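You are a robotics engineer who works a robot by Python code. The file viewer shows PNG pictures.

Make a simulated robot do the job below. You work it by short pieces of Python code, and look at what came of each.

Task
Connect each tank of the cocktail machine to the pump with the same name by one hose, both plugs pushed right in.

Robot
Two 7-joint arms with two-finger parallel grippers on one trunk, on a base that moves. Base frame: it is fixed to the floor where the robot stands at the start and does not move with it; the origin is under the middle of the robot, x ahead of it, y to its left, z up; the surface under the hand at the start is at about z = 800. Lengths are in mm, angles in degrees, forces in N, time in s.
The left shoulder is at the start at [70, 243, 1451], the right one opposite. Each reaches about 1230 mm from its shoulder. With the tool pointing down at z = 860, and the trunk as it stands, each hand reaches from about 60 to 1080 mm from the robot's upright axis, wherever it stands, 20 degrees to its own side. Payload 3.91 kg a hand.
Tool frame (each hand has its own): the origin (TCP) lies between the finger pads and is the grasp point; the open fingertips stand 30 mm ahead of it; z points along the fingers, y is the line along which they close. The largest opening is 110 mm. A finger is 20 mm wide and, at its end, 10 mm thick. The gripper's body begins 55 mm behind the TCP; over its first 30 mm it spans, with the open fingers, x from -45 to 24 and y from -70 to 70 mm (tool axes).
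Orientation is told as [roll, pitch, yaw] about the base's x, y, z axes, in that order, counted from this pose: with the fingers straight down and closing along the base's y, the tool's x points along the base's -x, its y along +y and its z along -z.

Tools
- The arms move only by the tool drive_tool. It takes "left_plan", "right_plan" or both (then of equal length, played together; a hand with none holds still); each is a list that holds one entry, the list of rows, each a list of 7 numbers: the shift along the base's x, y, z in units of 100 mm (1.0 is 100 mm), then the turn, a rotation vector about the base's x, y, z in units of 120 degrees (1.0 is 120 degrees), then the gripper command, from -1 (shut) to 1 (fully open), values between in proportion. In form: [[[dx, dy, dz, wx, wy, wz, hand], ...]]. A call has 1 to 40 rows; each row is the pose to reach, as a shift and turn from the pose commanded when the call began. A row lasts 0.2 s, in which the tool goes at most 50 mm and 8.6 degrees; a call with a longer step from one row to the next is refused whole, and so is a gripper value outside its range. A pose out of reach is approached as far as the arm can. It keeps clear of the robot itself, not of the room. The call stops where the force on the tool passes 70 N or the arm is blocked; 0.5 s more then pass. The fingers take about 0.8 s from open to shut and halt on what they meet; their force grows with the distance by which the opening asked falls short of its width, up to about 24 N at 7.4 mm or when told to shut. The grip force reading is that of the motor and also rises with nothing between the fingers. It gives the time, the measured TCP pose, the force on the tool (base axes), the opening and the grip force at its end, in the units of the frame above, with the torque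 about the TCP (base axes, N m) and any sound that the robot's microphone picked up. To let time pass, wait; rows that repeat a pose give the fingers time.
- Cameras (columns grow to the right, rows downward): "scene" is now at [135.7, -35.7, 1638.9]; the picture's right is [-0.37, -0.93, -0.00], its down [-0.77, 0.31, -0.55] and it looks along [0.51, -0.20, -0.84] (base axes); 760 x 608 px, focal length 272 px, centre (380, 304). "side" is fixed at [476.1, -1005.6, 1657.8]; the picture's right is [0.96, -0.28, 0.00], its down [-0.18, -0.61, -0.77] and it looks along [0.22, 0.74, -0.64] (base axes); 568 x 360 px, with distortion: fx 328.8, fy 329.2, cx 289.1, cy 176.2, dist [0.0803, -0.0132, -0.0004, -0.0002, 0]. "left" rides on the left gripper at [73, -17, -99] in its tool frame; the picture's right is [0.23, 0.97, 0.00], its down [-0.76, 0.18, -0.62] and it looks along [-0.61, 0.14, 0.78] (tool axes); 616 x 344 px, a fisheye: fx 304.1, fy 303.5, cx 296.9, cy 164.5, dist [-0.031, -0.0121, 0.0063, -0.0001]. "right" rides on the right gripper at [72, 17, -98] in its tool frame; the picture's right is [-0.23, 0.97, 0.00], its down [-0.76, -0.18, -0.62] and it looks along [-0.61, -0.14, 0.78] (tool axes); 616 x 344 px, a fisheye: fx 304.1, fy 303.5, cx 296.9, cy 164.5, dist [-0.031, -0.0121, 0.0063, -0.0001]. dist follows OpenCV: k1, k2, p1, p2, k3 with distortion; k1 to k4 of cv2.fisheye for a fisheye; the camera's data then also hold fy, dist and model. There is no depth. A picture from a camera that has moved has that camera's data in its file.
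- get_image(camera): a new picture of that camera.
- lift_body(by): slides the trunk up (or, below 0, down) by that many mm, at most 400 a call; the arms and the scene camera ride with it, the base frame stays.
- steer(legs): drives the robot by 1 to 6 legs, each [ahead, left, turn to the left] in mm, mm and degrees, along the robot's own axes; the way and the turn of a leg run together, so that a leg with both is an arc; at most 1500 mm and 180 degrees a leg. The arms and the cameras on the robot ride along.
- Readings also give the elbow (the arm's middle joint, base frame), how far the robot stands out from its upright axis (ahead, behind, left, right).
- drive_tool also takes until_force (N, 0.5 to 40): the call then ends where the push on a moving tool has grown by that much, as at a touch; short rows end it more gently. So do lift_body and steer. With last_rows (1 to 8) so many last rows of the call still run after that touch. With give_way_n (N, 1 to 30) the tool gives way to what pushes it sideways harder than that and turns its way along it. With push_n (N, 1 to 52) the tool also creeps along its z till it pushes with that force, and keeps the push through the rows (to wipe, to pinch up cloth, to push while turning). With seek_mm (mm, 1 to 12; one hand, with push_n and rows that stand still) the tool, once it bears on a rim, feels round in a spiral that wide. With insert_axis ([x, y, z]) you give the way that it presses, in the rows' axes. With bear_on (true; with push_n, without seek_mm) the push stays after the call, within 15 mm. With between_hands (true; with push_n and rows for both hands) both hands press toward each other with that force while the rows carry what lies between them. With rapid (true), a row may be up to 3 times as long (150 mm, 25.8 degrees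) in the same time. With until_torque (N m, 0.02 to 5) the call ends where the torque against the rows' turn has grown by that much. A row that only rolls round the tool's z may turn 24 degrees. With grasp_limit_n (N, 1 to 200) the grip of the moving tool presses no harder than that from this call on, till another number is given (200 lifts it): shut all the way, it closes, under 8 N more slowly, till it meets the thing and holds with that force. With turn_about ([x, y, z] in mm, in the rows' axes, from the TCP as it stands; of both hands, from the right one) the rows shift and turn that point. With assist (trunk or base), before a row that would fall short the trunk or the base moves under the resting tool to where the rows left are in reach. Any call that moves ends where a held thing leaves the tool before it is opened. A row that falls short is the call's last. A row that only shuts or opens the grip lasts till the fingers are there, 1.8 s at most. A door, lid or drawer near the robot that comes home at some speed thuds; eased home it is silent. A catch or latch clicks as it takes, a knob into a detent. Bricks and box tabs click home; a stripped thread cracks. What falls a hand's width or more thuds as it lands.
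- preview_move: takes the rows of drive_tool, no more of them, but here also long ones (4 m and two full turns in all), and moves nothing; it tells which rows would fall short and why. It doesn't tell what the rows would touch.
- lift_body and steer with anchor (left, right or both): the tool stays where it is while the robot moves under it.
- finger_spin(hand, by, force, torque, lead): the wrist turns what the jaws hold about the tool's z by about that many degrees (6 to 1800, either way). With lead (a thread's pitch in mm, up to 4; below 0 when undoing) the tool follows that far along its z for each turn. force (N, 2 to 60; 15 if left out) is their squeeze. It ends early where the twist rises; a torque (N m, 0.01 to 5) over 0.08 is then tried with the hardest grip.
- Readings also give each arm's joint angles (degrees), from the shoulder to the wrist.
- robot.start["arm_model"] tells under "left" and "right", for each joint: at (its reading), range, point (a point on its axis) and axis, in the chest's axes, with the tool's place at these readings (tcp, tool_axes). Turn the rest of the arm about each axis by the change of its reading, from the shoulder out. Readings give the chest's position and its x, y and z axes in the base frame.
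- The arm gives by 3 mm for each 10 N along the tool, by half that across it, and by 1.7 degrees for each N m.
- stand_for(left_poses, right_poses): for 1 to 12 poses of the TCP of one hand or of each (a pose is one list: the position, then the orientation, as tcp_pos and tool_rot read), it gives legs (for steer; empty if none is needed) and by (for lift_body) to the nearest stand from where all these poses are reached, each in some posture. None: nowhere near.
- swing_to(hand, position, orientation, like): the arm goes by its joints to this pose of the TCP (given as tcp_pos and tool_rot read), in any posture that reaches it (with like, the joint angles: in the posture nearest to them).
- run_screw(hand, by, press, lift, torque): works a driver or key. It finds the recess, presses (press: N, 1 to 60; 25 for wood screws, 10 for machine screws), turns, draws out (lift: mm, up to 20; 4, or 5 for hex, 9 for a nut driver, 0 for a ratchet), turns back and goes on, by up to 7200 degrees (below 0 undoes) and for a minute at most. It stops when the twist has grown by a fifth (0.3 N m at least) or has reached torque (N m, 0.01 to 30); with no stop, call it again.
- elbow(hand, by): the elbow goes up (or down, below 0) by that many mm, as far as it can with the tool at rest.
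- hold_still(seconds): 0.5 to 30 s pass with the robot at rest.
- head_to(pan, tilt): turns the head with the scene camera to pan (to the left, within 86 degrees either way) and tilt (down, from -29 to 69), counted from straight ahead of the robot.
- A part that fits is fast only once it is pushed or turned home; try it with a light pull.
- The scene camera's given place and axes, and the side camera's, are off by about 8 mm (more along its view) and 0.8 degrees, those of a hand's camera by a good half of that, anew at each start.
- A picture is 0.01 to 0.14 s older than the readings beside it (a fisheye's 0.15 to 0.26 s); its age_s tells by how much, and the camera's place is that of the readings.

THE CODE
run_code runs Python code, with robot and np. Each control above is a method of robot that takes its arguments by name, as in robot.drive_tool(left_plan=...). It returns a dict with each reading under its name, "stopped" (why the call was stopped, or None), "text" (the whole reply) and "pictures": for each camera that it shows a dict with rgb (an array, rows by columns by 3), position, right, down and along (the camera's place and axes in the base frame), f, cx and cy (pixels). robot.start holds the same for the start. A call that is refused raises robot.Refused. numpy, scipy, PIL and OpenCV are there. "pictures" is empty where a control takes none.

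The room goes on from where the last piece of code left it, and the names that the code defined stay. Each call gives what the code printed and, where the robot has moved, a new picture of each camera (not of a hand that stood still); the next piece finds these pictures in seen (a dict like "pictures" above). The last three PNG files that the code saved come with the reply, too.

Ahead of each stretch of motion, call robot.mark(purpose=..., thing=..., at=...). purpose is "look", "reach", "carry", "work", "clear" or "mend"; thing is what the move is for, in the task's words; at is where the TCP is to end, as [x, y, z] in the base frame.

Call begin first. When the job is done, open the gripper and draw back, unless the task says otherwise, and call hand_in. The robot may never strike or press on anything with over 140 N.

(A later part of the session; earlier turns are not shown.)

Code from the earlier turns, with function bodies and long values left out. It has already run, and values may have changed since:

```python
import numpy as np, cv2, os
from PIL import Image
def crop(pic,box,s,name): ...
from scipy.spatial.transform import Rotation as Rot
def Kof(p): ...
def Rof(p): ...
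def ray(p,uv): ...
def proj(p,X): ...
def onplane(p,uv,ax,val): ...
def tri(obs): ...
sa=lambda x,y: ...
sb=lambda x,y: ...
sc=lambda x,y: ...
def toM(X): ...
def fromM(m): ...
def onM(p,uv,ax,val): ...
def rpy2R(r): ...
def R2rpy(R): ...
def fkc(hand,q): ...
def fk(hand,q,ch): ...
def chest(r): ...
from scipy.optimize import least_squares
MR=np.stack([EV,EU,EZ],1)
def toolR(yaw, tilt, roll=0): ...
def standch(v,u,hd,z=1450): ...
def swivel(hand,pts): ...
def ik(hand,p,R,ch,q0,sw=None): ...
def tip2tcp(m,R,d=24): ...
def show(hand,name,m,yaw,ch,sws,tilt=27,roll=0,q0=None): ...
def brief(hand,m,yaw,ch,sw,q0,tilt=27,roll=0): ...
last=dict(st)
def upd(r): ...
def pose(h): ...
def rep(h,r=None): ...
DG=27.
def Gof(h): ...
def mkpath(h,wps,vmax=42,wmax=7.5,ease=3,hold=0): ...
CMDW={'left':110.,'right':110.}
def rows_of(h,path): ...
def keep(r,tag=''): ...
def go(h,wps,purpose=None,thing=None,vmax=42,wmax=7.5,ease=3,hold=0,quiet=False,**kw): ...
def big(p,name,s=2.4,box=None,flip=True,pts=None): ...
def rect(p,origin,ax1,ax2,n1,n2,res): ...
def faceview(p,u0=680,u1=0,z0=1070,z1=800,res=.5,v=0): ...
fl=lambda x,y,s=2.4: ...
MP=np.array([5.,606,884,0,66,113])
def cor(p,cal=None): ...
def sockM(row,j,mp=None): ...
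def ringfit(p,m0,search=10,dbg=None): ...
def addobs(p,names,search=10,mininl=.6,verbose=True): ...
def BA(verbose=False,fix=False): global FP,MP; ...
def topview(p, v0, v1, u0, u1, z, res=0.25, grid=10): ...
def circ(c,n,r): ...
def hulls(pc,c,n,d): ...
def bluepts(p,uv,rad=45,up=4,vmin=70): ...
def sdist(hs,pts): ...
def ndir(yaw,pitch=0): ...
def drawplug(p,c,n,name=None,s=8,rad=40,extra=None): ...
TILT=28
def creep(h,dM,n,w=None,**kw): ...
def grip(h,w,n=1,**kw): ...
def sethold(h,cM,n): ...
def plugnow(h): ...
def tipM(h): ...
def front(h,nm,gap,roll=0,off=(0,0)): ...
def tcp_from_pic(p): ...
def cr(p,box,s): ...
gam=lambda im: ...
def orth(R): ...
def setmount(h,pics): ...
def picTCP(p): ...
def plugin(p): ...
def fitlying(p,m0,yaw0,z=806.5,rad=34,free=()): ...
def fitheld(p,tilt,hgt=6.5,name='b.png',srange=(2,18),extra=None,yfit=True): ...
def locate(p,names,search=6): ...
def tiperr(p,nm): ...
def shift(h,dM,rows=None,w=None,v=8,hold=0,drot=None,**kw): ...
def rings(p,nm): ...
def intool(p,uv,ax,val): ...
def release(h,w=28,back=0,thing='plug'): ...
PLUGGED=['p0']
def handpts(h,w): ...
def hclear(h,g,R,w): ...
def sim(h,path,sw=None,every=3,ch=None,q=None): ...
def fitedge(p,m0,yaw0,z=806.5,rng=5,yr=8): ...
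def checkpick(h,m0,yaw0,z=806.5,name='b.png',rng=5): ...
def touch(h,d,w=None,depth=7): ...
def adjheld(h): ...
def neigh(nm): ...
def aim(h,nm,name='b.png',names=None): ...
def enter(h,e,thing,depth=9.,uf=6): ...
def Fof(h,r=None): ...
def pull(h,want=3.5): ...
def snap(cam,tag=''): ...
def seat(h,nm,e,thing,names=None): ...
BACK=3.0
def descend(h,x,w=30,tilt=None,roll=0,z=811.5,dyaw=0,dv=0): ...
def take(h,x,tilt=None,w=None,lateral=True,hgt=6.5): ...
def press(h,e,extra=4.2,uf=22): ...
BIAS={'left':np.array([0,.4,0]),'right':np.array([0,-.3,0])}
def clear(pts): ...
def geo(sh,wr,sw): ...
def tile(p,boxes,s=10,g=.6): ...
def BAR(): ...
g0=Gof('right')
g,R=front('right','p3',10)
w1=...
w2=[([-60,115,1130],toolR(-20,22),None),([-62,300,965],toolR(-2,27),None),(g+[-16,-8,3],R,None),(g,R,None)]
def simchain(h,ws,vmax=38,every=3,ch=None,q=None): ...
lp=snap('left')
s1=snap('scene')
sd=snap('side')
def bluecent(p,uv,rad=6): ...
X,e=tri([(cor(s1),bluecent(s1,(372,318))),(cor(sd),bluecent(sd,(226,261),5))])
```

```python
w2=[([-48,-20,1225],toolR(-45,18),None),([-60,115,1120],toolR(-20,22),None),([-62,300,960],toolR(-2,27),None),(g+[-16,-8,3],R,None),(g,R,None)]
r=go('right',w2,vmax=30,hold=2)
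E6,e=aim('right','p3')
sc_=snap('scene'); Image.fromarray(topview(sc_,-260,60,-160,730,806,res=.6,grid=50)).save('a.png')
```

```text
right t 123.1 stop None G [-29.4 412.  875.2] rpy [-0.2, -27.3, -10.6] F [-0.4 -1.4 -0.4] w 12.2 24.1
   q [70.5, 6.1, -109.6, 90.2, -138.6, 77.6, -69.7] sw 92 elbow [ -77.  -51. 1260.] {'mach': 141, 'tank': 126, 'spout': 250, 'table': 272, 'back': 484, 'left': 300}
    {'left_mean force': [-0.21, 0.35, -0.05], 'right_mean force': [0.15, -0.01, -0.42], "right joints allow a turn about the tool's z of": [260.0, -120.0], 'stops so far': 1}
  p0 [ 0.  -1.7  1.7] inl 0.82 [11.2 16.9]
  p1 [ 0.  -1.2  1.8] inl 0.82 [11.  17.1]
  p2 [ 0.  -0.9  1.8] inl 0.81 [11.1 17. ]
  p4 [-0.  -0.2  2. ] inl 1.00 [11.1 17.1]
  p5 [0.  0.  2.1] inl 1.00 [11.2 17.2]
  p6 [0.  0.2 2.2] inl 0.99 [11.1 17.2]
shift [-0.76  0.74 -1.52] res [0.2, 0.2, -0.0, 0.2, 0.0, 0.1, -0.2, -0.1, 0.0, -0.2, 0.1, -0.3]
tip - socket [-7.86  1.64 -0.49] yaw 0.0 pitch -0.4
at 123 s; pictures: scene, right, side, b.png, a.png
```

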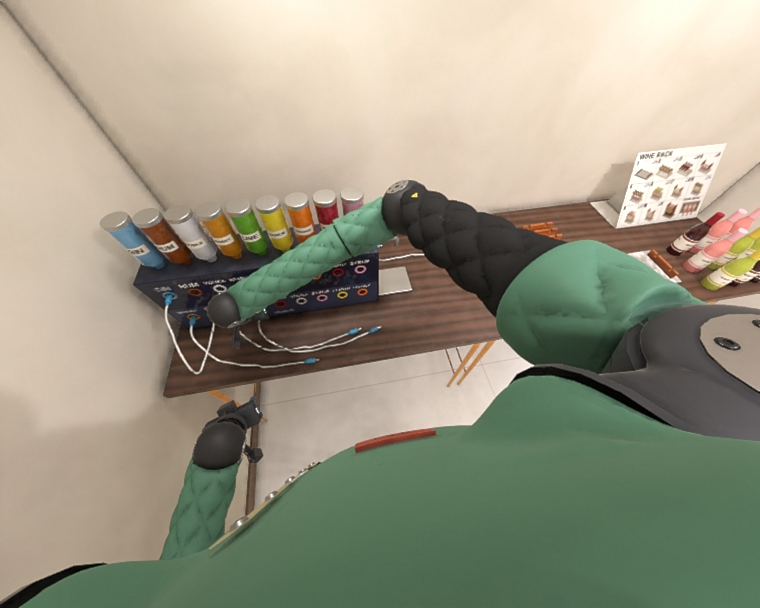

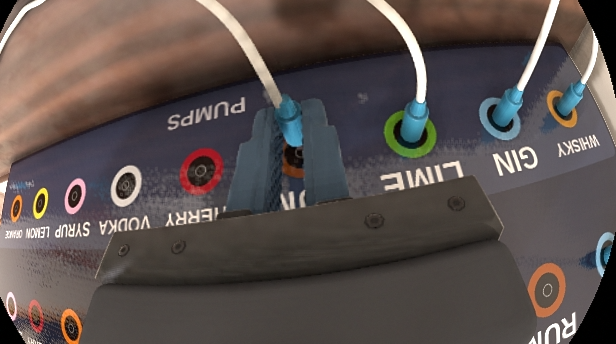

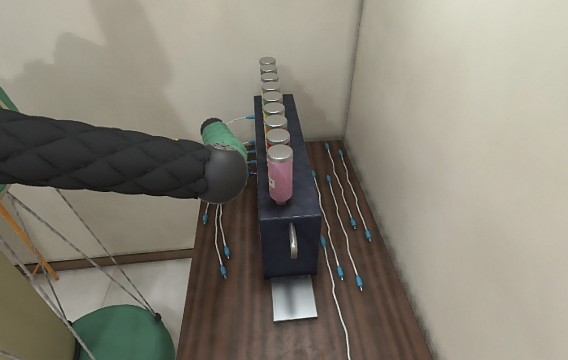

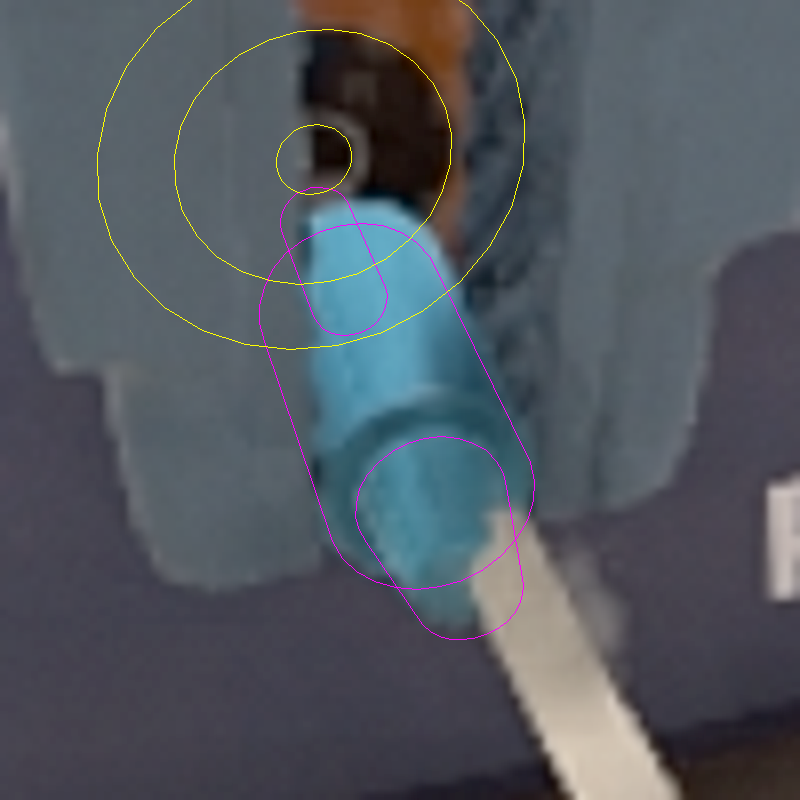

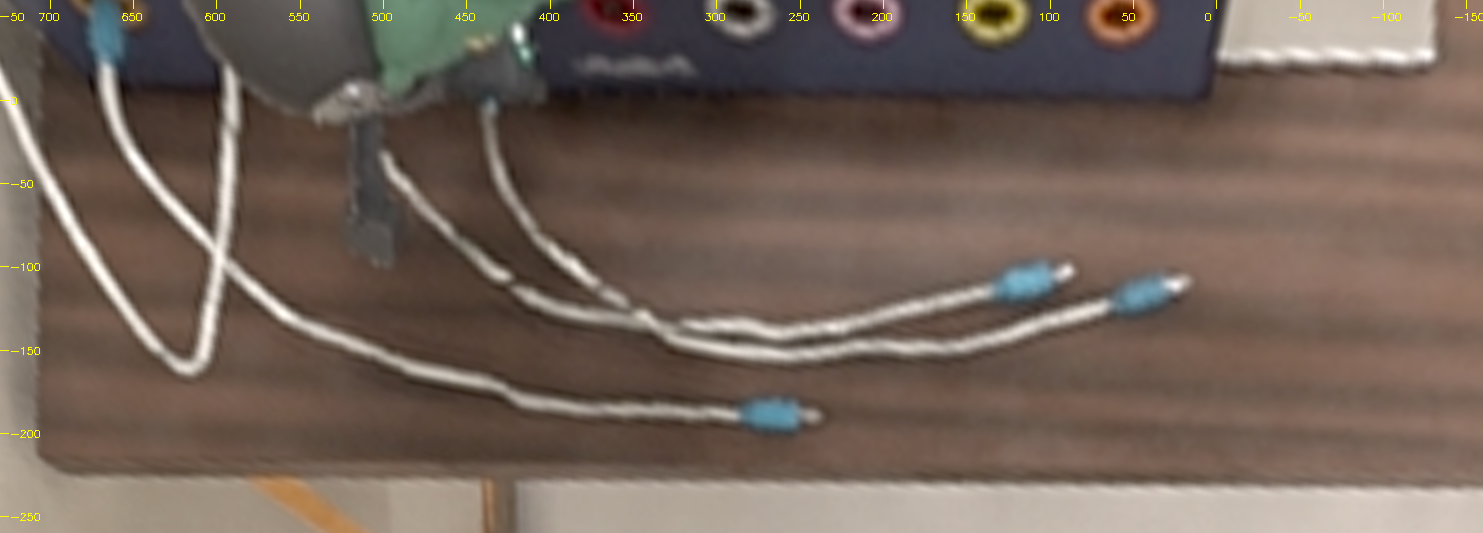

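```python
E7,e=aim('right','p3'); print(E7['age_s'],E6['position'],E7['position'])
```

```text
p0 [ 0.  -1.7  1.7] inl 0.82 [11.2 16.9]
  p1 [ 0.  -1.2  1.8] inl 0.82 [11.  17.1]
  p2 [ 0.  -0.9  1.8] inl 0.81 [11.1 17. ]
  p4 [ 0.  -0.2  2. ] inl 1.00 [11.1 17.1]
  p5 [0.  0.  2.1] inl 1.00 [11.2 17.2]
  p6 [0.  0.2 2.2] inl 0.99 [11.1 17.2]
shift [-0.76  0.74 -1.52] res [0.2, 0.2, -0.0, 0.2, 0.0, 0.1, -0.2, -0.1, 0.0, -0.2, 0.1, -0.3]
tip - socket [-7.86  1.64 -0.49] yaw 0.0 pitch -0.4
0.223 [489.5  -4.6 952.9] [489.5  -4.6 952.9]
at 123 s; pictures: b.png
```

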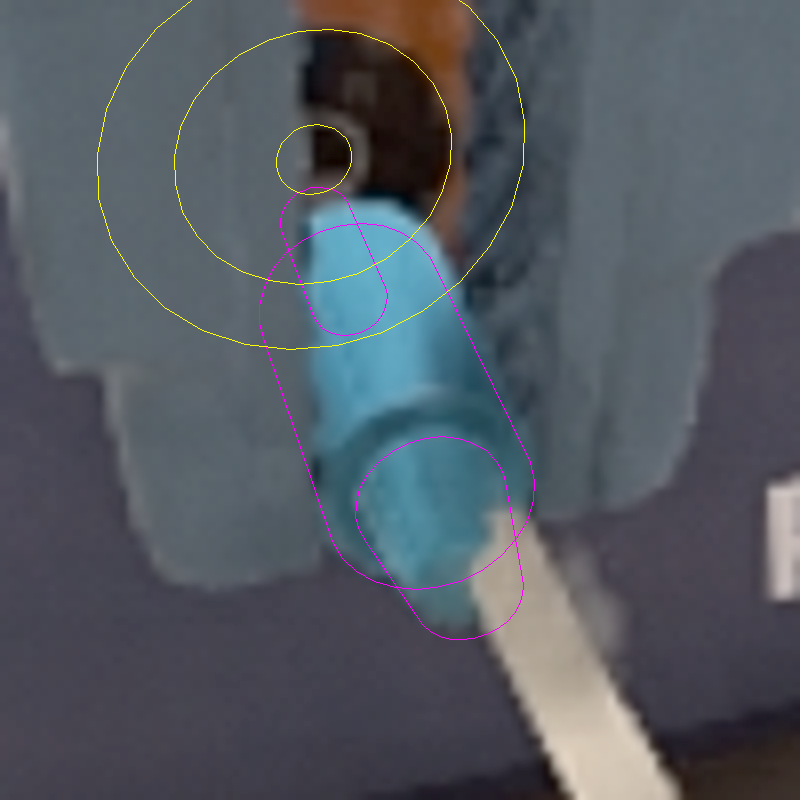

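```python
r=upd(robot.hold_still(seconds=1.0)); rep('right')
E7,e=aim('right','p3')
```

```text
right t 124.1 stop None G [-29.5 412.  875.2] rpy [-0.2, -27.3, -10.6] F [ 0.1 -0.4  0.3] w 12.2 24.2
   q [70.5, 6.1, -109.6, 90.2, -138.6, 77.7, -69.7] sw 92 elbow [ -77.  -51. 1260.] {'mach': 141, 'tank': 126, 'spout': 250, 'table': 272, 'back': 484, 'left': 300}
  p0 [0.  2.3 0.7] inl 0.83 [11.3 17. ]
  p1 [0.  2.3 0.8] inl 0.83 [11.1 17.2]
  p2 [0.  2.  0.9] inl 0.81 [11.2 17.2]
  p4 [0.  1.8 1.1] inl 1.00 [11.2 17.2]
  p5 [0.  1.6 1.2] inl 1.00 [11.2 17.3]
  p6 [-0.   1.3  1.3] inl 0.99 [11.2 17.3]
shift [ 0.36 -1.87 -1.16] res [0.2, 0.3, -0.0, 0.3, -0.0, 0.1, -0.2, -0.2, -0.0, -0.3, 0.1, -0.4]
tip - socket [-6.76 -0.93 -0.21] yaw 0.0 pitch -0.4
at 124 s; pictures: scene, side, b.png
```

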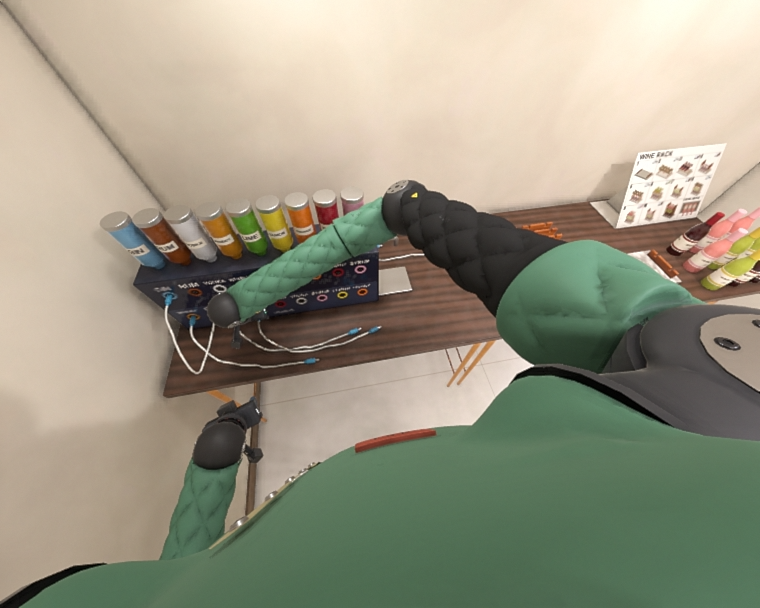

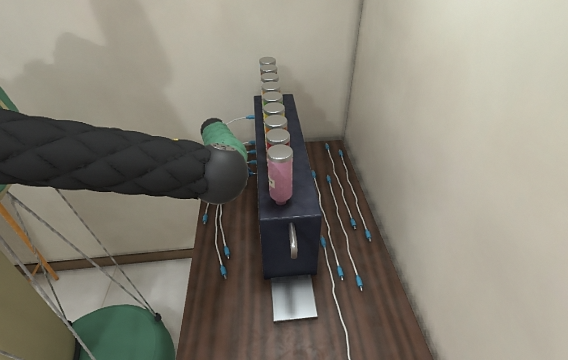

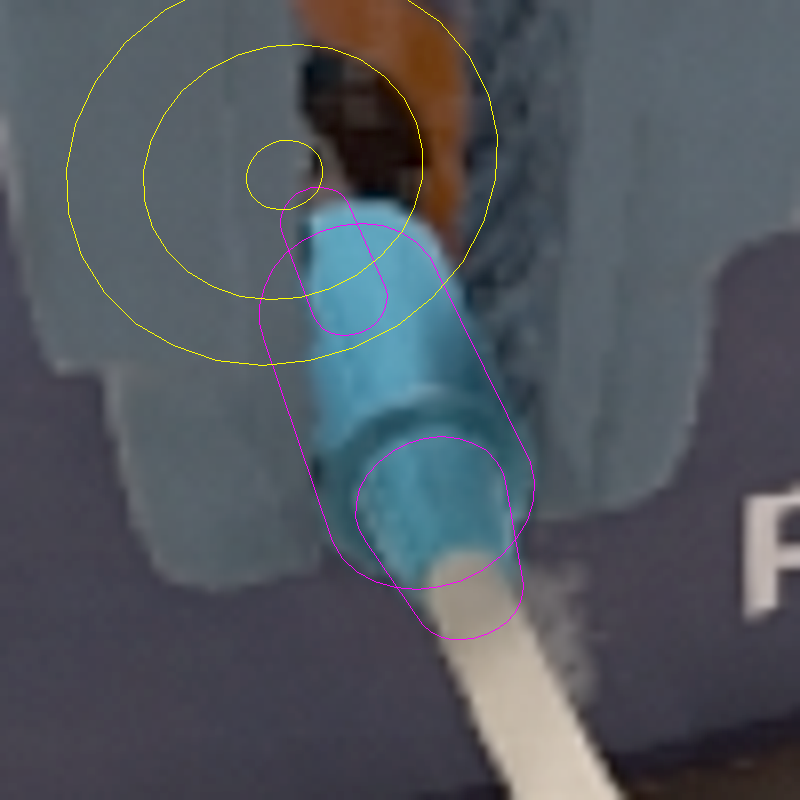

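```python
def rest(s=.5): upd(robot.hold_still(seconds=s))
def seat(h,nm,e,thing,names=None):
    r=enter(h,e-BIAS[h],thing,depth=8.); rest()
    p,e=aim(h,nm,names=names)
    if e[0]<3.5: print('NOT IN'); return False
    r=press(h,e)
    if 'snap' not in str(r.get('heard')): print('NO SNAP'); aim(h,nm,names=names); return False
    r=pull(h); p,e=aim(h,nm,names=names); return True
_locate=locate
def locate(p,names,search=6):
    import io,contextlib
    with contextlib.redirect_stdout(io.StringIO()) as f: s=_locate(p,names,search)
    L=f.getvalue().strip().split('\n'); print('rings',len(L)-1,L[-1]); return s
BIAS['right']=np.array([0,-.2,0])
seat('right','p3',e,'push the plug into the RUM pump')
```

```text
right t 126.6 stop None G [-16.1 413.1 875.3] rpy [-0.3, -27.3, -10.6] F [-3.6  1.1 -0.3] w 12.3 23.9
   q [70.7, 6.1, -109.4, 88.8, -137.9, 76.6, -71.0] sw 93 elbow [ -78.  -51. 1261.] {'mach': 130, 'tank': 124, 'spout': 249, 'table': 272, 'back': 483, 'left': 299}
    {"right joints allow a turn about the tool's z of": [270.0, -120.0], 'stops so far': 1}
rings 6 shift [ 0.73 -2.67 -0.71] res [0.2, 0.7, -0.0, 0.5, -0.0, 0.3, -0.2, -0.4, -0.1, -0.6, -0.0, -0.7]
tip - socket [ 5.33  0.35 -0.39] yaw 0.2 pitch -0.5
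right t 128.9 stop None G [ -8.5 414.  875.1] rpy [-0.2, -27.1, -10.5] F [-10.5   0.3   1.1] w 12.3 23.9
   q [70.9, 6.1, -109.2, 87.9, -137.4, 75.9, -71.9] sw 93 elbow [ -74.  -52. 1264.] {'mach': 123, 'tank': 124, 'spout': 251, 'table': 274, 'back': 484, 'left': 297}
    {"right joints allow a turn about the tool's z of": [270.0, -120.0], 'heard': 'snap', 'stops so far': 1}
right t 130.0 stop None G [ -8.5 414.  874.9] rpy [-0.3, -27.4, -10.6] F [-1.8  0.4  1.3] w 12.3 23.6
   q [70.9, 6.0, -109.3, 88.0, -137.8, 76.2, -71.5] sw 93 elbow [ -73.  -50. 1260.] {'mach': 123, 'tank': 122, 'spout': 249, 'table': 273, 'back': 483, 'left': 297}
    {'left_mean force': [0.04, 0.19, 0.14], 'right_mean force': [-2.24, 0.57, 1.54], "right joints allow a turn about the tool's z of": [270.0, -120.0], 'stops so far': 1}
rings 6 shift [ 1.09 -1.52 -1.02] res [0.3, 0.6, 0.0, 0.5, -0.1, 0.3, -0.3, -0.3, 0.0, -0.5, 0.1, -0.7]
tip - socket [13.43  0.31 -0.44] yaw -0.0 pitch -0.3
at 130 s; pictures: scene, right, side, b.png
```

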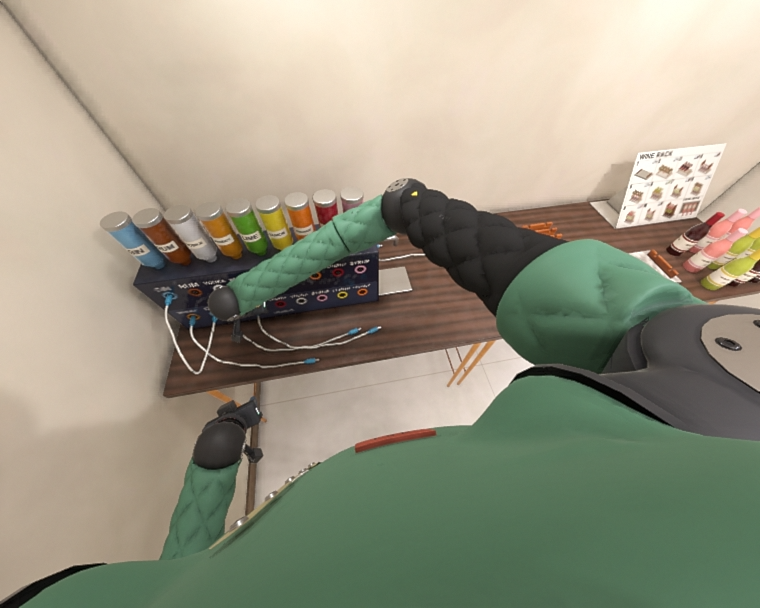

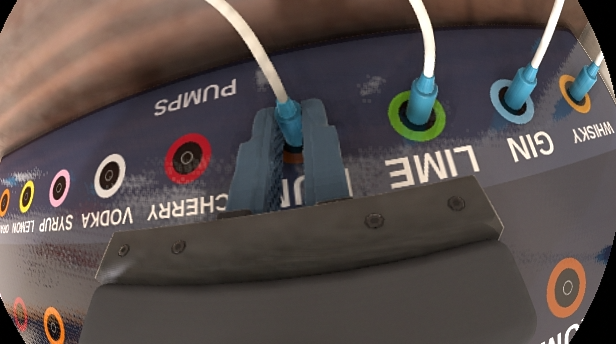

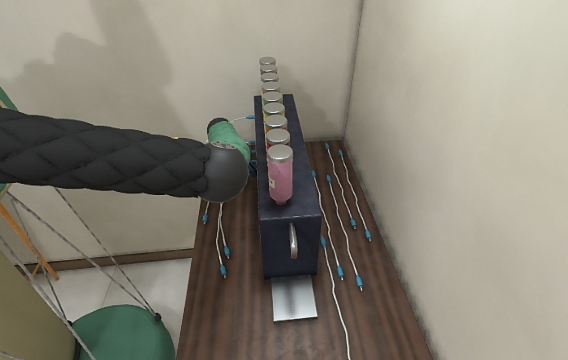

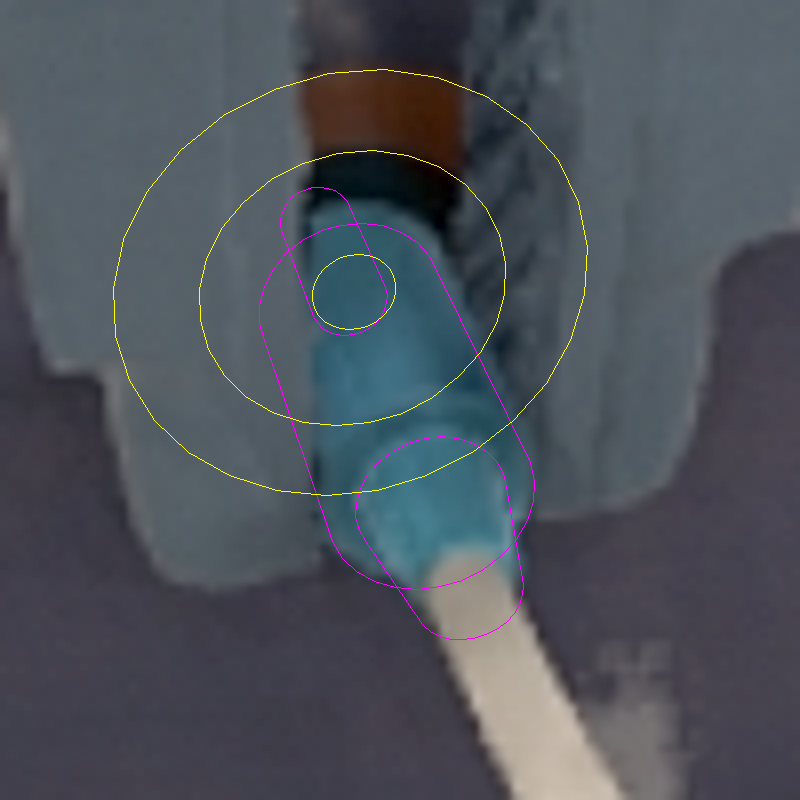

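```python
nM=ndir(MP[3])@MR
r=shift('right',-nM*3.2,rows=2,hold=2)
BIAS['right']=np.array([0,.3,-.2])
release('right',28,back=1.8,thing='RUM pump plug'); PLUGGED.append('p3')
g0=Gof('right'); Rg=toolR(-92,TILT); n=ndir(-92)@MR
tg=np.array([-188,268,811.5])-n*BACK
w=[(g0+[-24,0,38],None,None),([-120,340,920],toolR(-45,TILT-2),32),(tg-n*24+[0,0,52],Rg,32)]
simchain('right',[w],every=2)
```

```text
right t 130.9 stop None G [ -8.3 413.1 874.1] rpy [-0.2, -28.0, -10.6] F [4.4 2.  0.9] w 12.3 24.6
   q [70.9, 6.1, -109.6, 88.3, -138.5, 76.2, -71.0] sw 93 elbow [ -75.  -50. 1262.] {'mach': 125, 'tank': 122, 'spout': 249, 'table': 271, 'back': 482, 'left': 298}
    {'left_mean force': [-0.21, -0.05, -0.09], 'right_mean force': [4.77, 0.99, 1.5], "right joints allow a turn about the tool's z of": [270.0, -120.0], 'stops so far': 1}
right t 132.0 stop None G [-10.5 412.7 874.9] rpy [-0.2, -27.6, -10.4] F [-0.4 -0.2  0.9] w 28.7 0.0
   q [70.9, 6.1, -109.5, 88.3, -138.1, 76.1, -71.3] sw 93 elbow [ -75.  -50. 1262.] {'mach': 126, 'tank': 124, 'spout': 250, 'table': 272, 'back': 484, 'left': 299}
    {"right joints allow a turn about the tool's z of": [270.0, -120.0], 'stops so far': 1}
rows 16
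0 [-14, 413, 882] [71, 6, -109, 89, -137, 76, -71] e0 sw 93 [-77, -46, 1267] arm m120 t119 sp247 tb274 b480 L301 hand m10 t38 pl6
2 [-54, 407, 916] [72, 7, -108, 96, -136, 83, -66] e0 sw 92 [-73, -50, 1276] arm m164 t124 sp262 tb308 b476 L301 hand m49 pl38
4 [-83, 381, 919] [70, 7, -106, 98, -135, 91, -52] e0 sw 88 [-79, -57, 1256] arm m180 t131 sp255 tb313 b482 L303 hand pl53
6 [-104, 356, 920] [67, 8, -103, 99, -132, 99, -40] e0 sw 84 [-87, -66, 1234] arm m182 t140 sp246 tb315 b490 L306 hand 
8 [-126, 336, 920] [64, 9, -99, 100, -129, 105, -27] e0 sw 80 [-98, -75, 1209] arm m179 t151 sp239 tb315 b501 L308 hand 
10 [-149, 319, 909] [60, 9, -96, 99, -127, 110, -14] e0 sw 75 [-115, -82, 1178] arm m170 t166 sp230 tb303 b518 L310 hand 
12 [-170, 305, 888] [55, 10, -93, 98, -125, 113, -1] e0 sw 70 [-136, -91, 1144] arm m167 t184 sp229 tb281 b539 L313 hand 
14 [-185, 296, 866] [52, 10, -91, 96, -124, 114, 9] e0 sw 67 [-155, -98, 1117] arm m172 t198 sp235 tb258 b558 L318 hand z58
15 [-187, 295, 864] [51, 10, -90, 96, -124, 114, 10] e0 sw 66 [-158, -99, 1114] arm m173 t200 sp236 tb255 b561 L318 hand z56
at 132 s; pictures: scene, right, side
```

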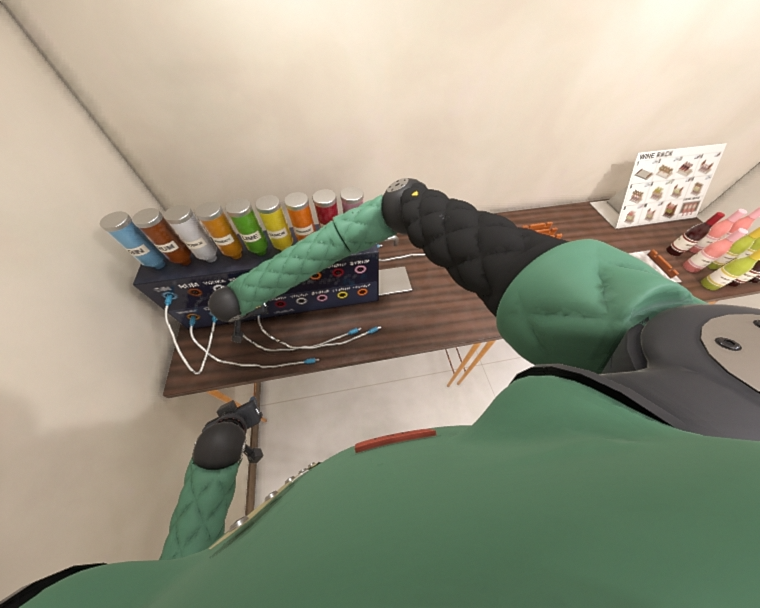

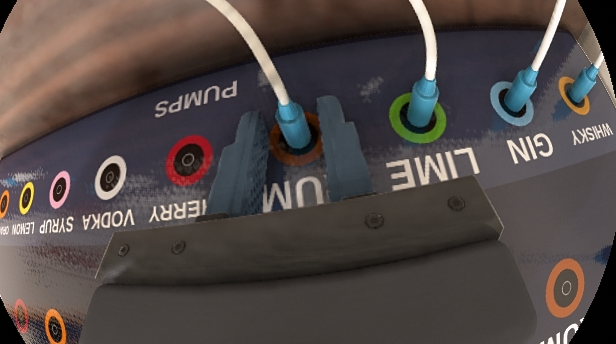

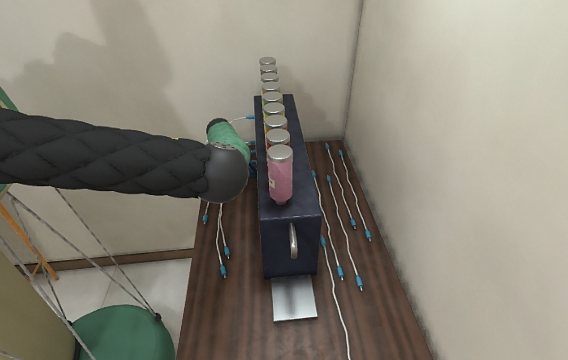

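```python
def prelook(h,m0,yaw0,rng=8,z=806.5):
    rest(); p=snap(h,'pre'); x=fitedge(p,m0,yaw0,z=z,rng=rng); drawplug(p,fromM([x[0],x[1],z]),ndir(x[2]),'b.png',s=7,rad=60)
    Image.fromarray(topview(p,x[0]-60,x[0]+60,x[1]-60,x[1]+60,803,res=.2)).save('a.png'); return p,x
r=go('right',w,'reach','WHISKY hose, free plug',vmax=38)
F1,x=prelook('right',[-188,268],-92)
```

```text
right t 135.7 stop None G [-187.1  295.5  862.5] rpy [-0.1, -28.2, -102.0] F [-0.   0.1 -0.5] w 32.3 0.0
   q [66.0, 7.8, -107.9, 95.6, -108.7, 99.7, 17.5] sw 87 elbow [ -91.  -72. 1221.] {'mach': 171, 'tank': 149, 'spout': 241, 'table': 259, 'back': 499, 'left': 316}
    {"right joints allow a turn about the tool's z of": [160.0, -190.0], 'stops so far': 1}
plug [-189.   264.7  -92. ] score 1.58
at 136 s; pictures: scene, right, side, b.png, a.png
```

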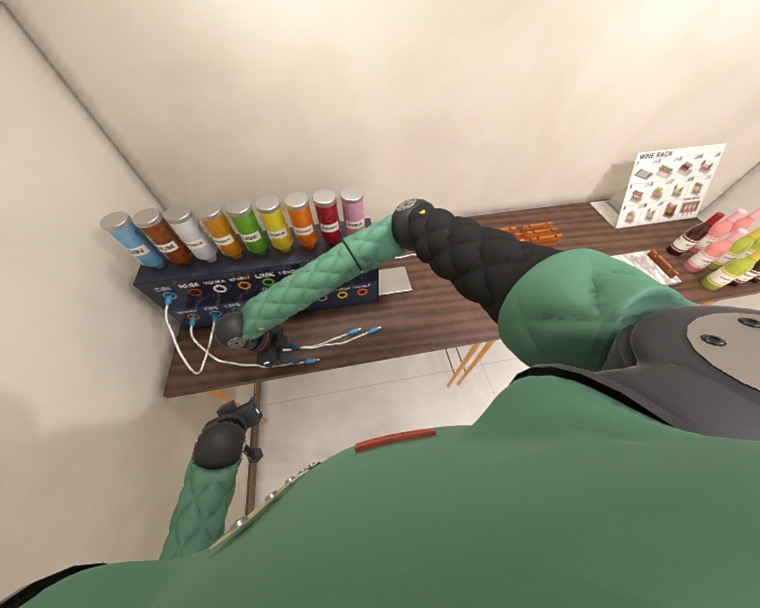

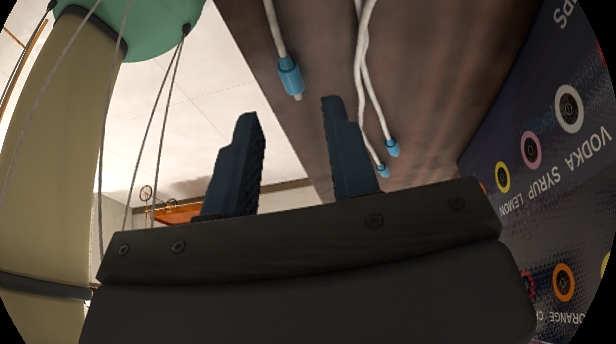

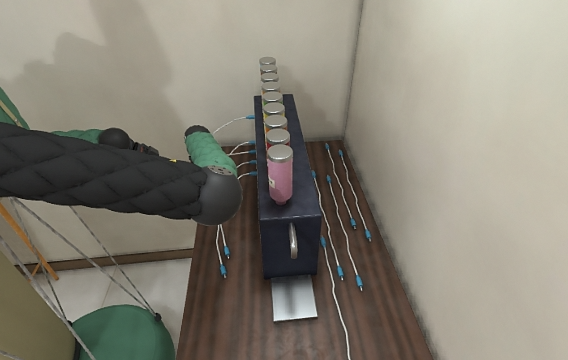

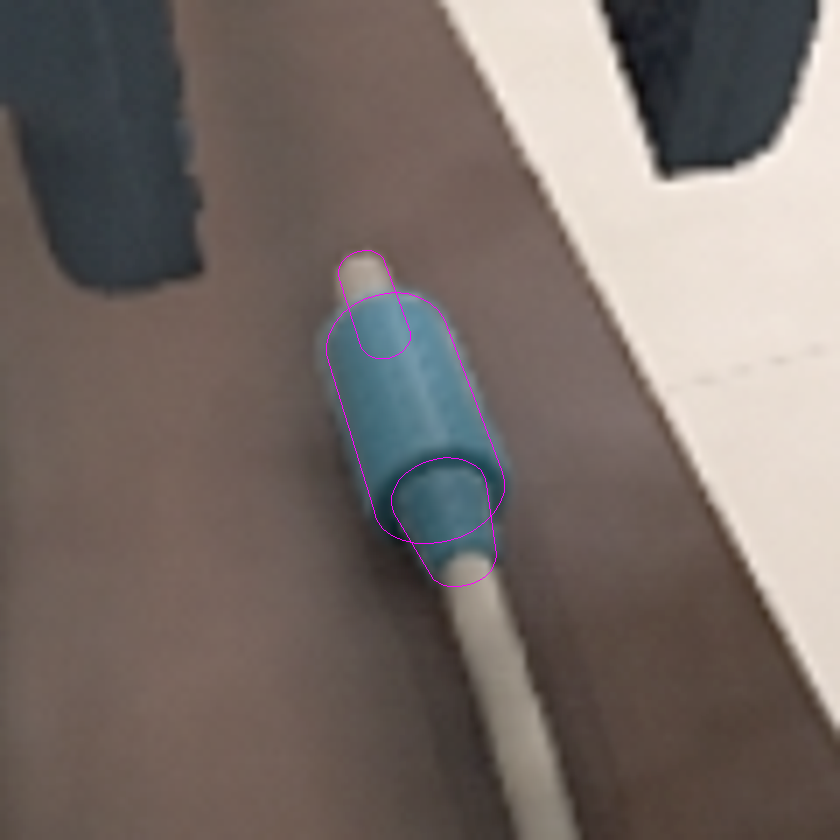

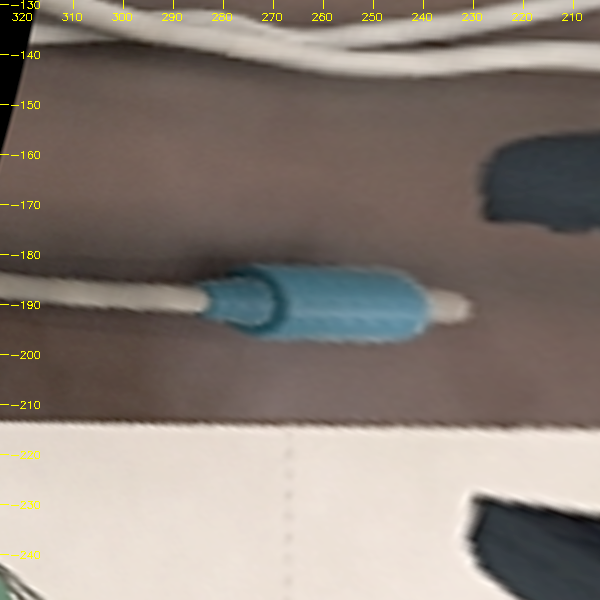

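```python
def descend(h,x,w=30,tilt=None,roll=0,z=811.5,dyaw=0,dv=0):
    tilt=TILT if tilt is None else tilt
    n=ndir(x[2])@MR; tg=np.array([x[0]+dv,x[1],z])-n*BACK; Rg=toolR(x[2]+dyaw,tilt,roll)
    return go(h,[(tg-n*5+[0,0,16],Rg,w),(tg,Rg,w)],vmax=20,quiet=True,hold=2)
descend('right',x); F2=take('right',x)
g,R=front('right','t3',10); g0=Gof('right')
w=[(g0+[2,6,45],None,None),([-130,330,960],toolR(-45,TILT),None),(g+[-22,-10,3],toolR(-4,TILT),None),(g,R,None)]
simchain('right',[w],every=2)
```

```text
plug [-185.9  263.5  -92.2] score 1.38
needed shift [ 0.  -1.2  0. ] along 1.2 yaw diff -0.2 G [-185.9  266.3  812.9]
right t 139.9 stop stopped in row 8 (right hand): the force on the tool changed by as much as was asked; the commanded pose now lies on the row's line, as far along as the tool got G [-189.   266.1  808.2] rpy [0.0, -28.3, -102.0] F [ 0.8 -0.4  1.4] w 29.9 0.2
   q [63.3, 9.3, -110.8, 93.8, -112.1, 96.2, 16.4] sw 88 elbow [-101.  -88. 1198.] {'mach': 159, 'tank': 161, 'spout': 227, 'table': 203, 'back': 509, 'left': 344}
right t 140.5 stop None G [-190.4  266.5  807.6] rpy [-0.1, -28.3, -102.0] F [-0.4 -0.5  1.6] w 12.4 24.1
   q [63.3, 9.3, -110.8, 93.7, -112.0, 96.2, 16.4] sw 88 elbow [-100.  -84. 1197.] {'mach': 159, 'tank': 161, 'spout': 228, 'table': 203, 'back': 509, 'left': 344}
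    {'left_mean force': [-0.1, -0.19, 0.07], 'right_mean force': [0.52, -0.39, 1.29], "right joints allow a turn about the tool's z of": [170.0, -190.0], 'stops so far': 1}
held s 9.0 dy -1.0 score 8.07 [-1.  -1.  28.6]
rows 17
0 [-188, 269, 816] [64, 9, -110, 94, -111, 97, 16] e0 sw 88 [-102, -81, 1203] arm m153 t155 sp224 tb207 b505 L343 hand z8
2 [-183, 279, 872] [67, 10, -108, 98, -108, 100, 16] e0 sw 88 [-88, -79, 1231] arm m165 t143 sp237 tb263 b491 L333 hand 
4 [-167, 296, 915] [72, 8, -109, 101, -110, 101, 6] e0 sw 91 [-73, -61, 1271] arm m187 t131 sp261 tb306 b476 L319 hand 
6 [-152, 310, 938] [75, 7, -111, 102, -113, 99, -6] e0 sw 95 [-65, -48, 1303] arm m204 t132 sp284 tb329 b468 L314 hand 
8 [-134, 326, 956] [79, 6, -113, 104, -116, 96, -18] e0 sw 98 [-58, -39, 1334] arm m218 t141 sp307 tb348 b461 L313 hand 
10 [-114, 347, 974] [82, 5, -114, 104, -119, 92, -30] e0 sw 101 [-53, -31, 1365] arm m227 t154 sp329 tb366 b456 L312 hand 
12 [-92, 370, 990] [85, 5, -115, 104, -122, 86, -43] e0 sw 104 [-50, -28, 1392] arm m228 t163 sp348 tb381 b453 L311 hand 
14 [-55, 400, 998] [87, 5, -116, 102, -124, 78, -57] e0 sw 107 [-48, -26, 1413] arm m208 t158 sp358 tb390 b451 L306 hand m50
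16 [-29, 412, 995] [88, 5, -117, 99, -125, 75, -62] e0 sw 108 [-48, -24, 1415] arm m187 t145 sp356 tb386 b451 L301 hand m25 t53
at 141 s; pictures: scene, right, side, a.png, b.png
```

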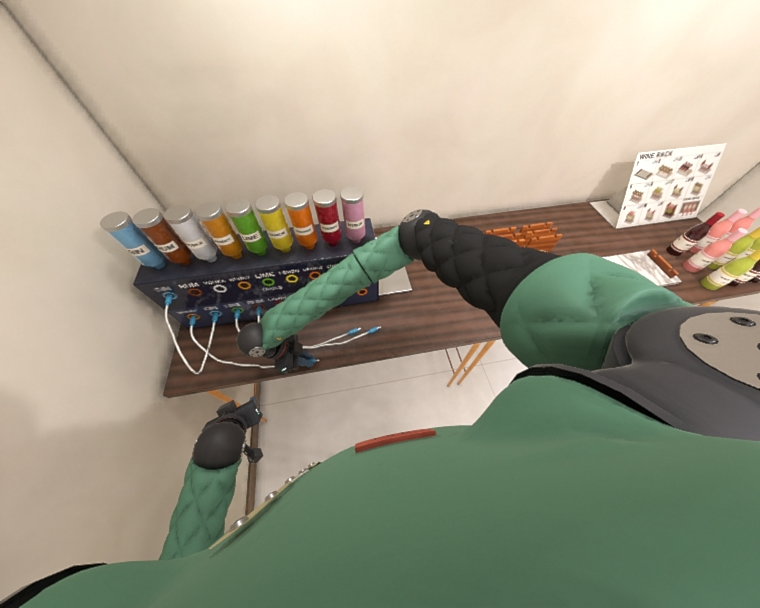

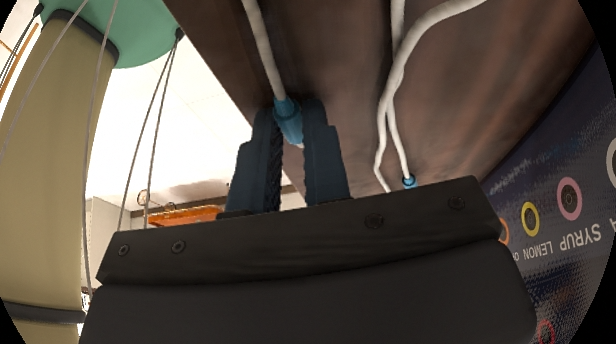

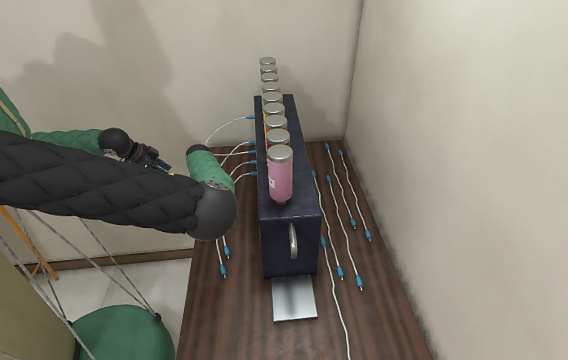

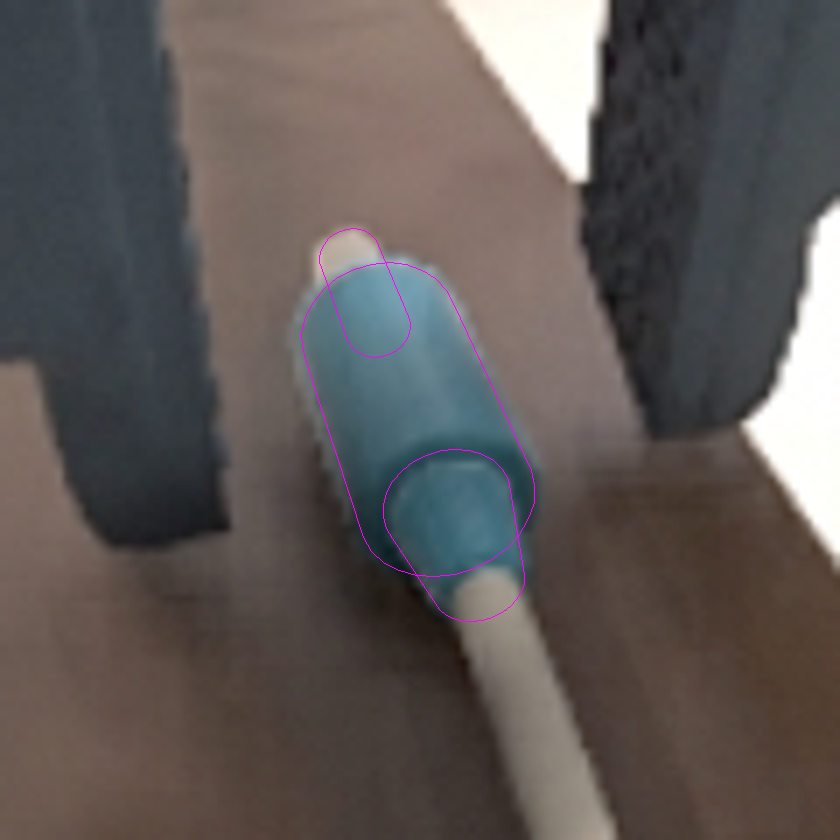

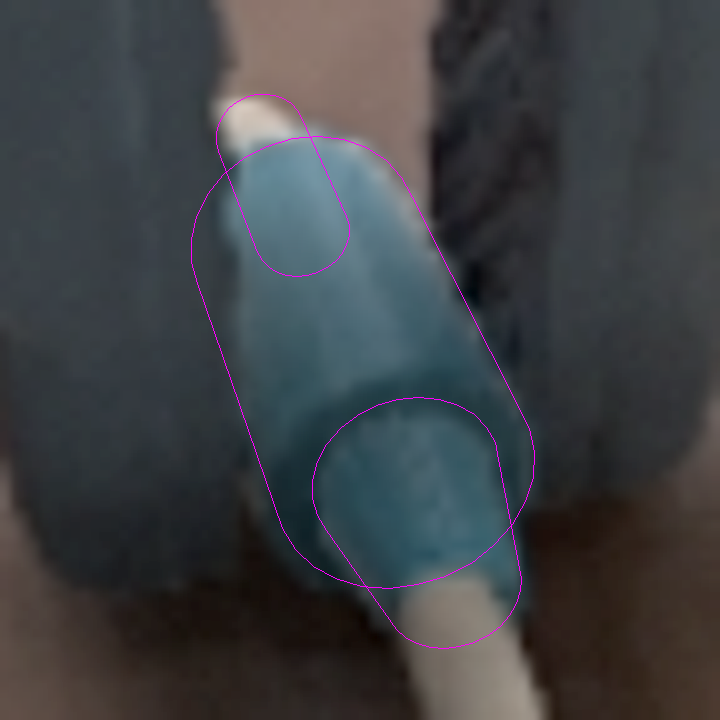

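```python
BACK=4.0
r=go('right',w,'carry','WHISKY hose to the WHISKY tank',vmax=34); rest(.8)
F3,e=aim('right','t3')
```

```text
right t 144.2 stop None G [-30.1 413.  993.9] rpy [0.3, -27.7, -11.1] F [0.3 0.2 0.2] w 12.4 24.3
   q [87.6, 4.5, -116.3, 98.8, -124.8, 74.8, -62.3] sw 107 elbow [ -46.  -32. 1412.] {'mach': 198, 'tank': 152, 'spout': 360, 'table': 391, 'back': 453, 'left': 300}
    {"right joints allow a turn about the tool's z of": [270.0, -120.0], 'stops so far': 1}
rings 9 shift [ 1.23 -1.33 -1.53] res [-0.0, -0.1, 0.3, -0.2, 0.5, -0.4, 0.3, 1.0, 0.0, 0.7, -0.2, 0.4, -0.6, -0.3, -0.2, -0.7, 0.0, -0.9]
tip - socket [-10.54  -0.52  -1.89] yaw -0.2 pitch -0.6
at 145 s; pictures: scene, right, side, b.png
```

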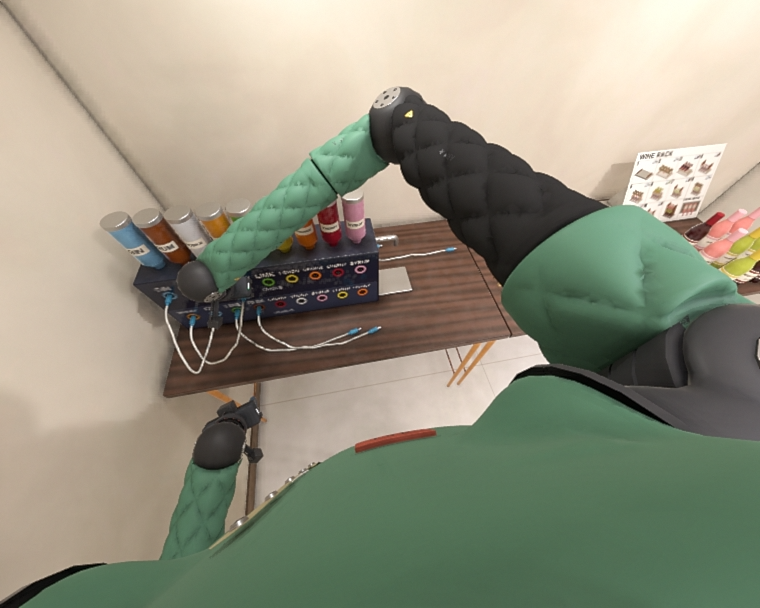

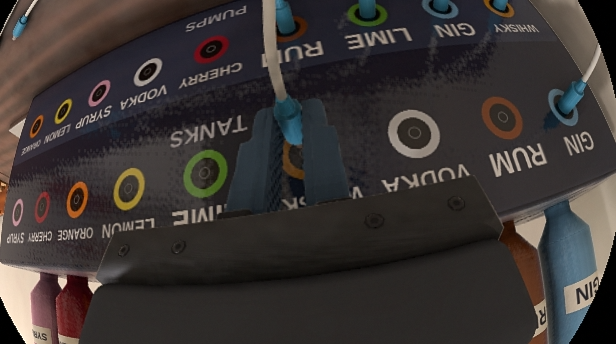

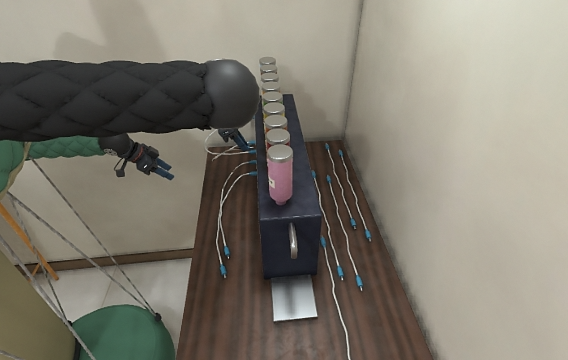

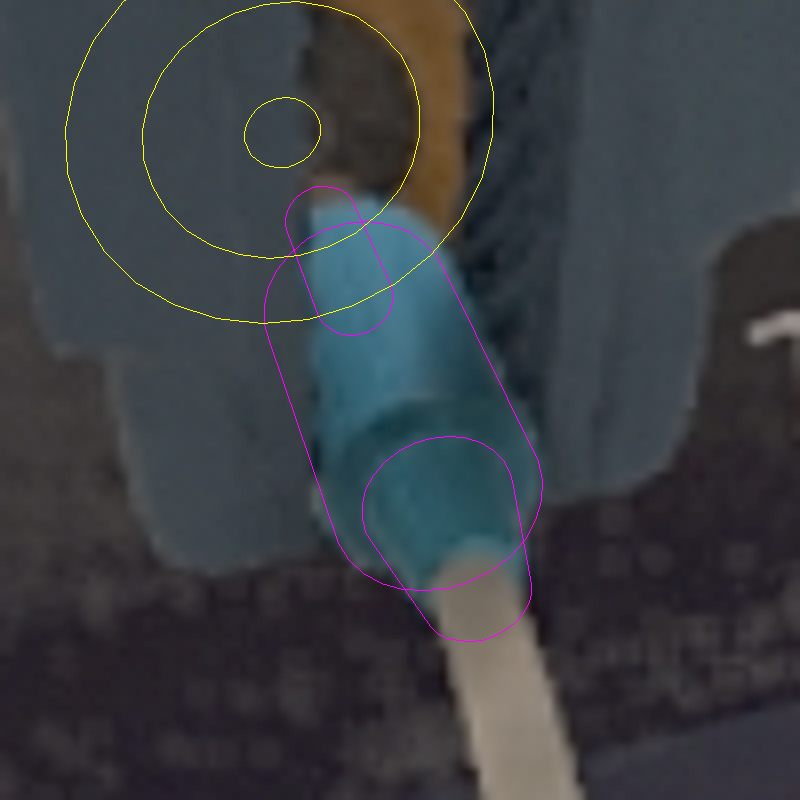

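```python
def locate(p,names,search=6):
    obs=[]
    for nm in names:
        m0=sockM(nm[0],int(nm[1])); uv=proj(cor(p),fromM(m0))
        if not(14<uv[0]<602 and 14<uv[1]<330): continue
        f=ringfit(p,m0,search)
        if f is not None and f['inl']>=.6: obs.append((nm,m0,f))
    pc=cor(p); piv=p['tcp'][0]+p['tcp'][1]@np.array([-24,0,41.])
    def f(x):
        Q=Rot.from_rotvec(np.radians(x[3:])@MR.T).as_matrix()
        q=dict(pc,position=piv+Q@(pc['position']-piv)+x[:3]@MR.T,right=Q@pc['right'],down=Q@pc['down'],along=Q@pc['along'])
        return np.r_[np.ravel([proj(q,fromM(m0))-o['uv'] for _,m0,o in obs])/.2,x[:3]/2.0,x[3:]/.18]
    s=least_squares(f,np.full(6,.1),loss='soft_l1'); p['shift']=s.x[:3]; p['obs']=[(p,nm,o['uv']) for nm,_,o in obs]
    with np.printoptions(precision=2): print('rings',[o[0] for o in obs],'fit',s.x,'rms %.2f'%(np.sqrt((s.fun[:-6]**2).mean())*.2 if obs else -1))
    return s.x[:3]
KST={'left':2.8,'right':1.9}
def press(h,e,extra=4.6,uf=22):
    nM=ndir(MP[3])@MR; F=Fof(h); d=nM*(13.5-e[0]+13/KST[h]+min(F[0],0)/KST[h])+np.array([0,np.clip(F[1]*.12,-.6,.6),np.clip(F[2]*.12,-.6,.6)])
    n=int(np.ceil(np.linalg.norm(d)/1.5)); return creep(h,d,n,until_force=uf)
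def pull(h,want=3.0):
    nM=ndir(MP[3])@MR; F=Fof(h); return shift(h,-nM*((want-F[0])/KST[h]),rows=3,hold=2)
locate(F3,neigh('t3')); e=tiperr(F3,'t3')
seat('right','t3',e,'push the plug into the WHISKY tank')
```

```text
rings ['p3', 'p4', 'p5', 't0', 't1', 't2', 't4', 't5', 't6'] fit [ 1.18 -1.68 -1.53  0.25 -0.05  0.05] rms 0.08
tip - socket [-10.59  -0.86  -1.9 ] yaw -0.2 pitch -0.6
right t 147.9 stop stopped in row 10 (right hand): the force on the tool changed by as much as was asked; the commanded pose now lies on the row's line, as far along as the tool got G [-14.2 412.3 995.1] rpy [0.6, -27.5, -11.1] F [-2.3  2.4 -2.3] w 12.4 23.7
   q [87.7, 4.9, -116.1, 97.2, -124.3, 73.5, -64.2] sw 108 elbow [ -43.  -37. 1409.] {'mach': 187, 'tank': 142, 'spout': 358, 'table': 393, 'back': 452, 'left': 300}
    {"right joints allow a turn about the tool's z of": [270.0, -120.0], 'stops so far': 1, 'stopped in row 10 (right hand)': "the force on the tool changed by as much as was asked; the commanded pose now lies on the row's line, as far along as the tool got"}
rings ['p4', 'p5', 't0', 't1', 't2', 't4', 't5', 't6'] fit [-0.47 -1.87 -0.96  0.13 -0.06 -0.01] rms 0.05
tip - socket [ 6.67  0.03 -0.62] yaw 0.1 pitch -0.8
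right t 150.6 stop None G [ -7.4 412.6 996. ] rpy [0.6, -27.0, -10.9] F [-14.6   2.7   1.3] w 12.4 23.9
   q [87.6, 5.2, -115.9, 96.2, -123.5, 72.8, -65.6] sw 108 elbow [ -44.  -37. 1412.] {'mach': 182, 'tank': 138, 'spout': 357, 'table': 394, 'back': 455, 'left': 300}
    {"right joints allow a turn about the tool's z of": [270.0, -120.0], 'heard': 'snap', 'stops so far': 1}
right t 151.7 stop None G [ -7.4 412.6 995.8] rpy [0.9, -28.0, -11.0] F [ 6.9  8.5 -1.4] w 12.4 23.9
   q [87.8, 5.1, -116.2, 97.0, -124.8, 73.2, -64.3] sw 108 elbow [ -41.  -33. 1416.] {'mach': 183, 'tank': 138, 'spout': 356, 'table': 393, 'back': 450, 'left': 301}
    {'left_mean force': [-0.16, -0.21, -0.08], 'right_mean force': [8.19, 6.54, -1.08], "right joints allow a turn about the tool's z of": [270.0, -120.0], 'stops so far': 1}
rings ['p4', 'p5', 't0', 't1', 't2', 't4', 't5', 't6'] fit [ 1.85 -1.52 -0.83  0.14  0.03  0.11] rms 0.05
tip - socket [12.99 -0.03 -0.62] yaw 0.1 pitch -0.4
at 152 s; pictures: scene, right, side, b.png
```

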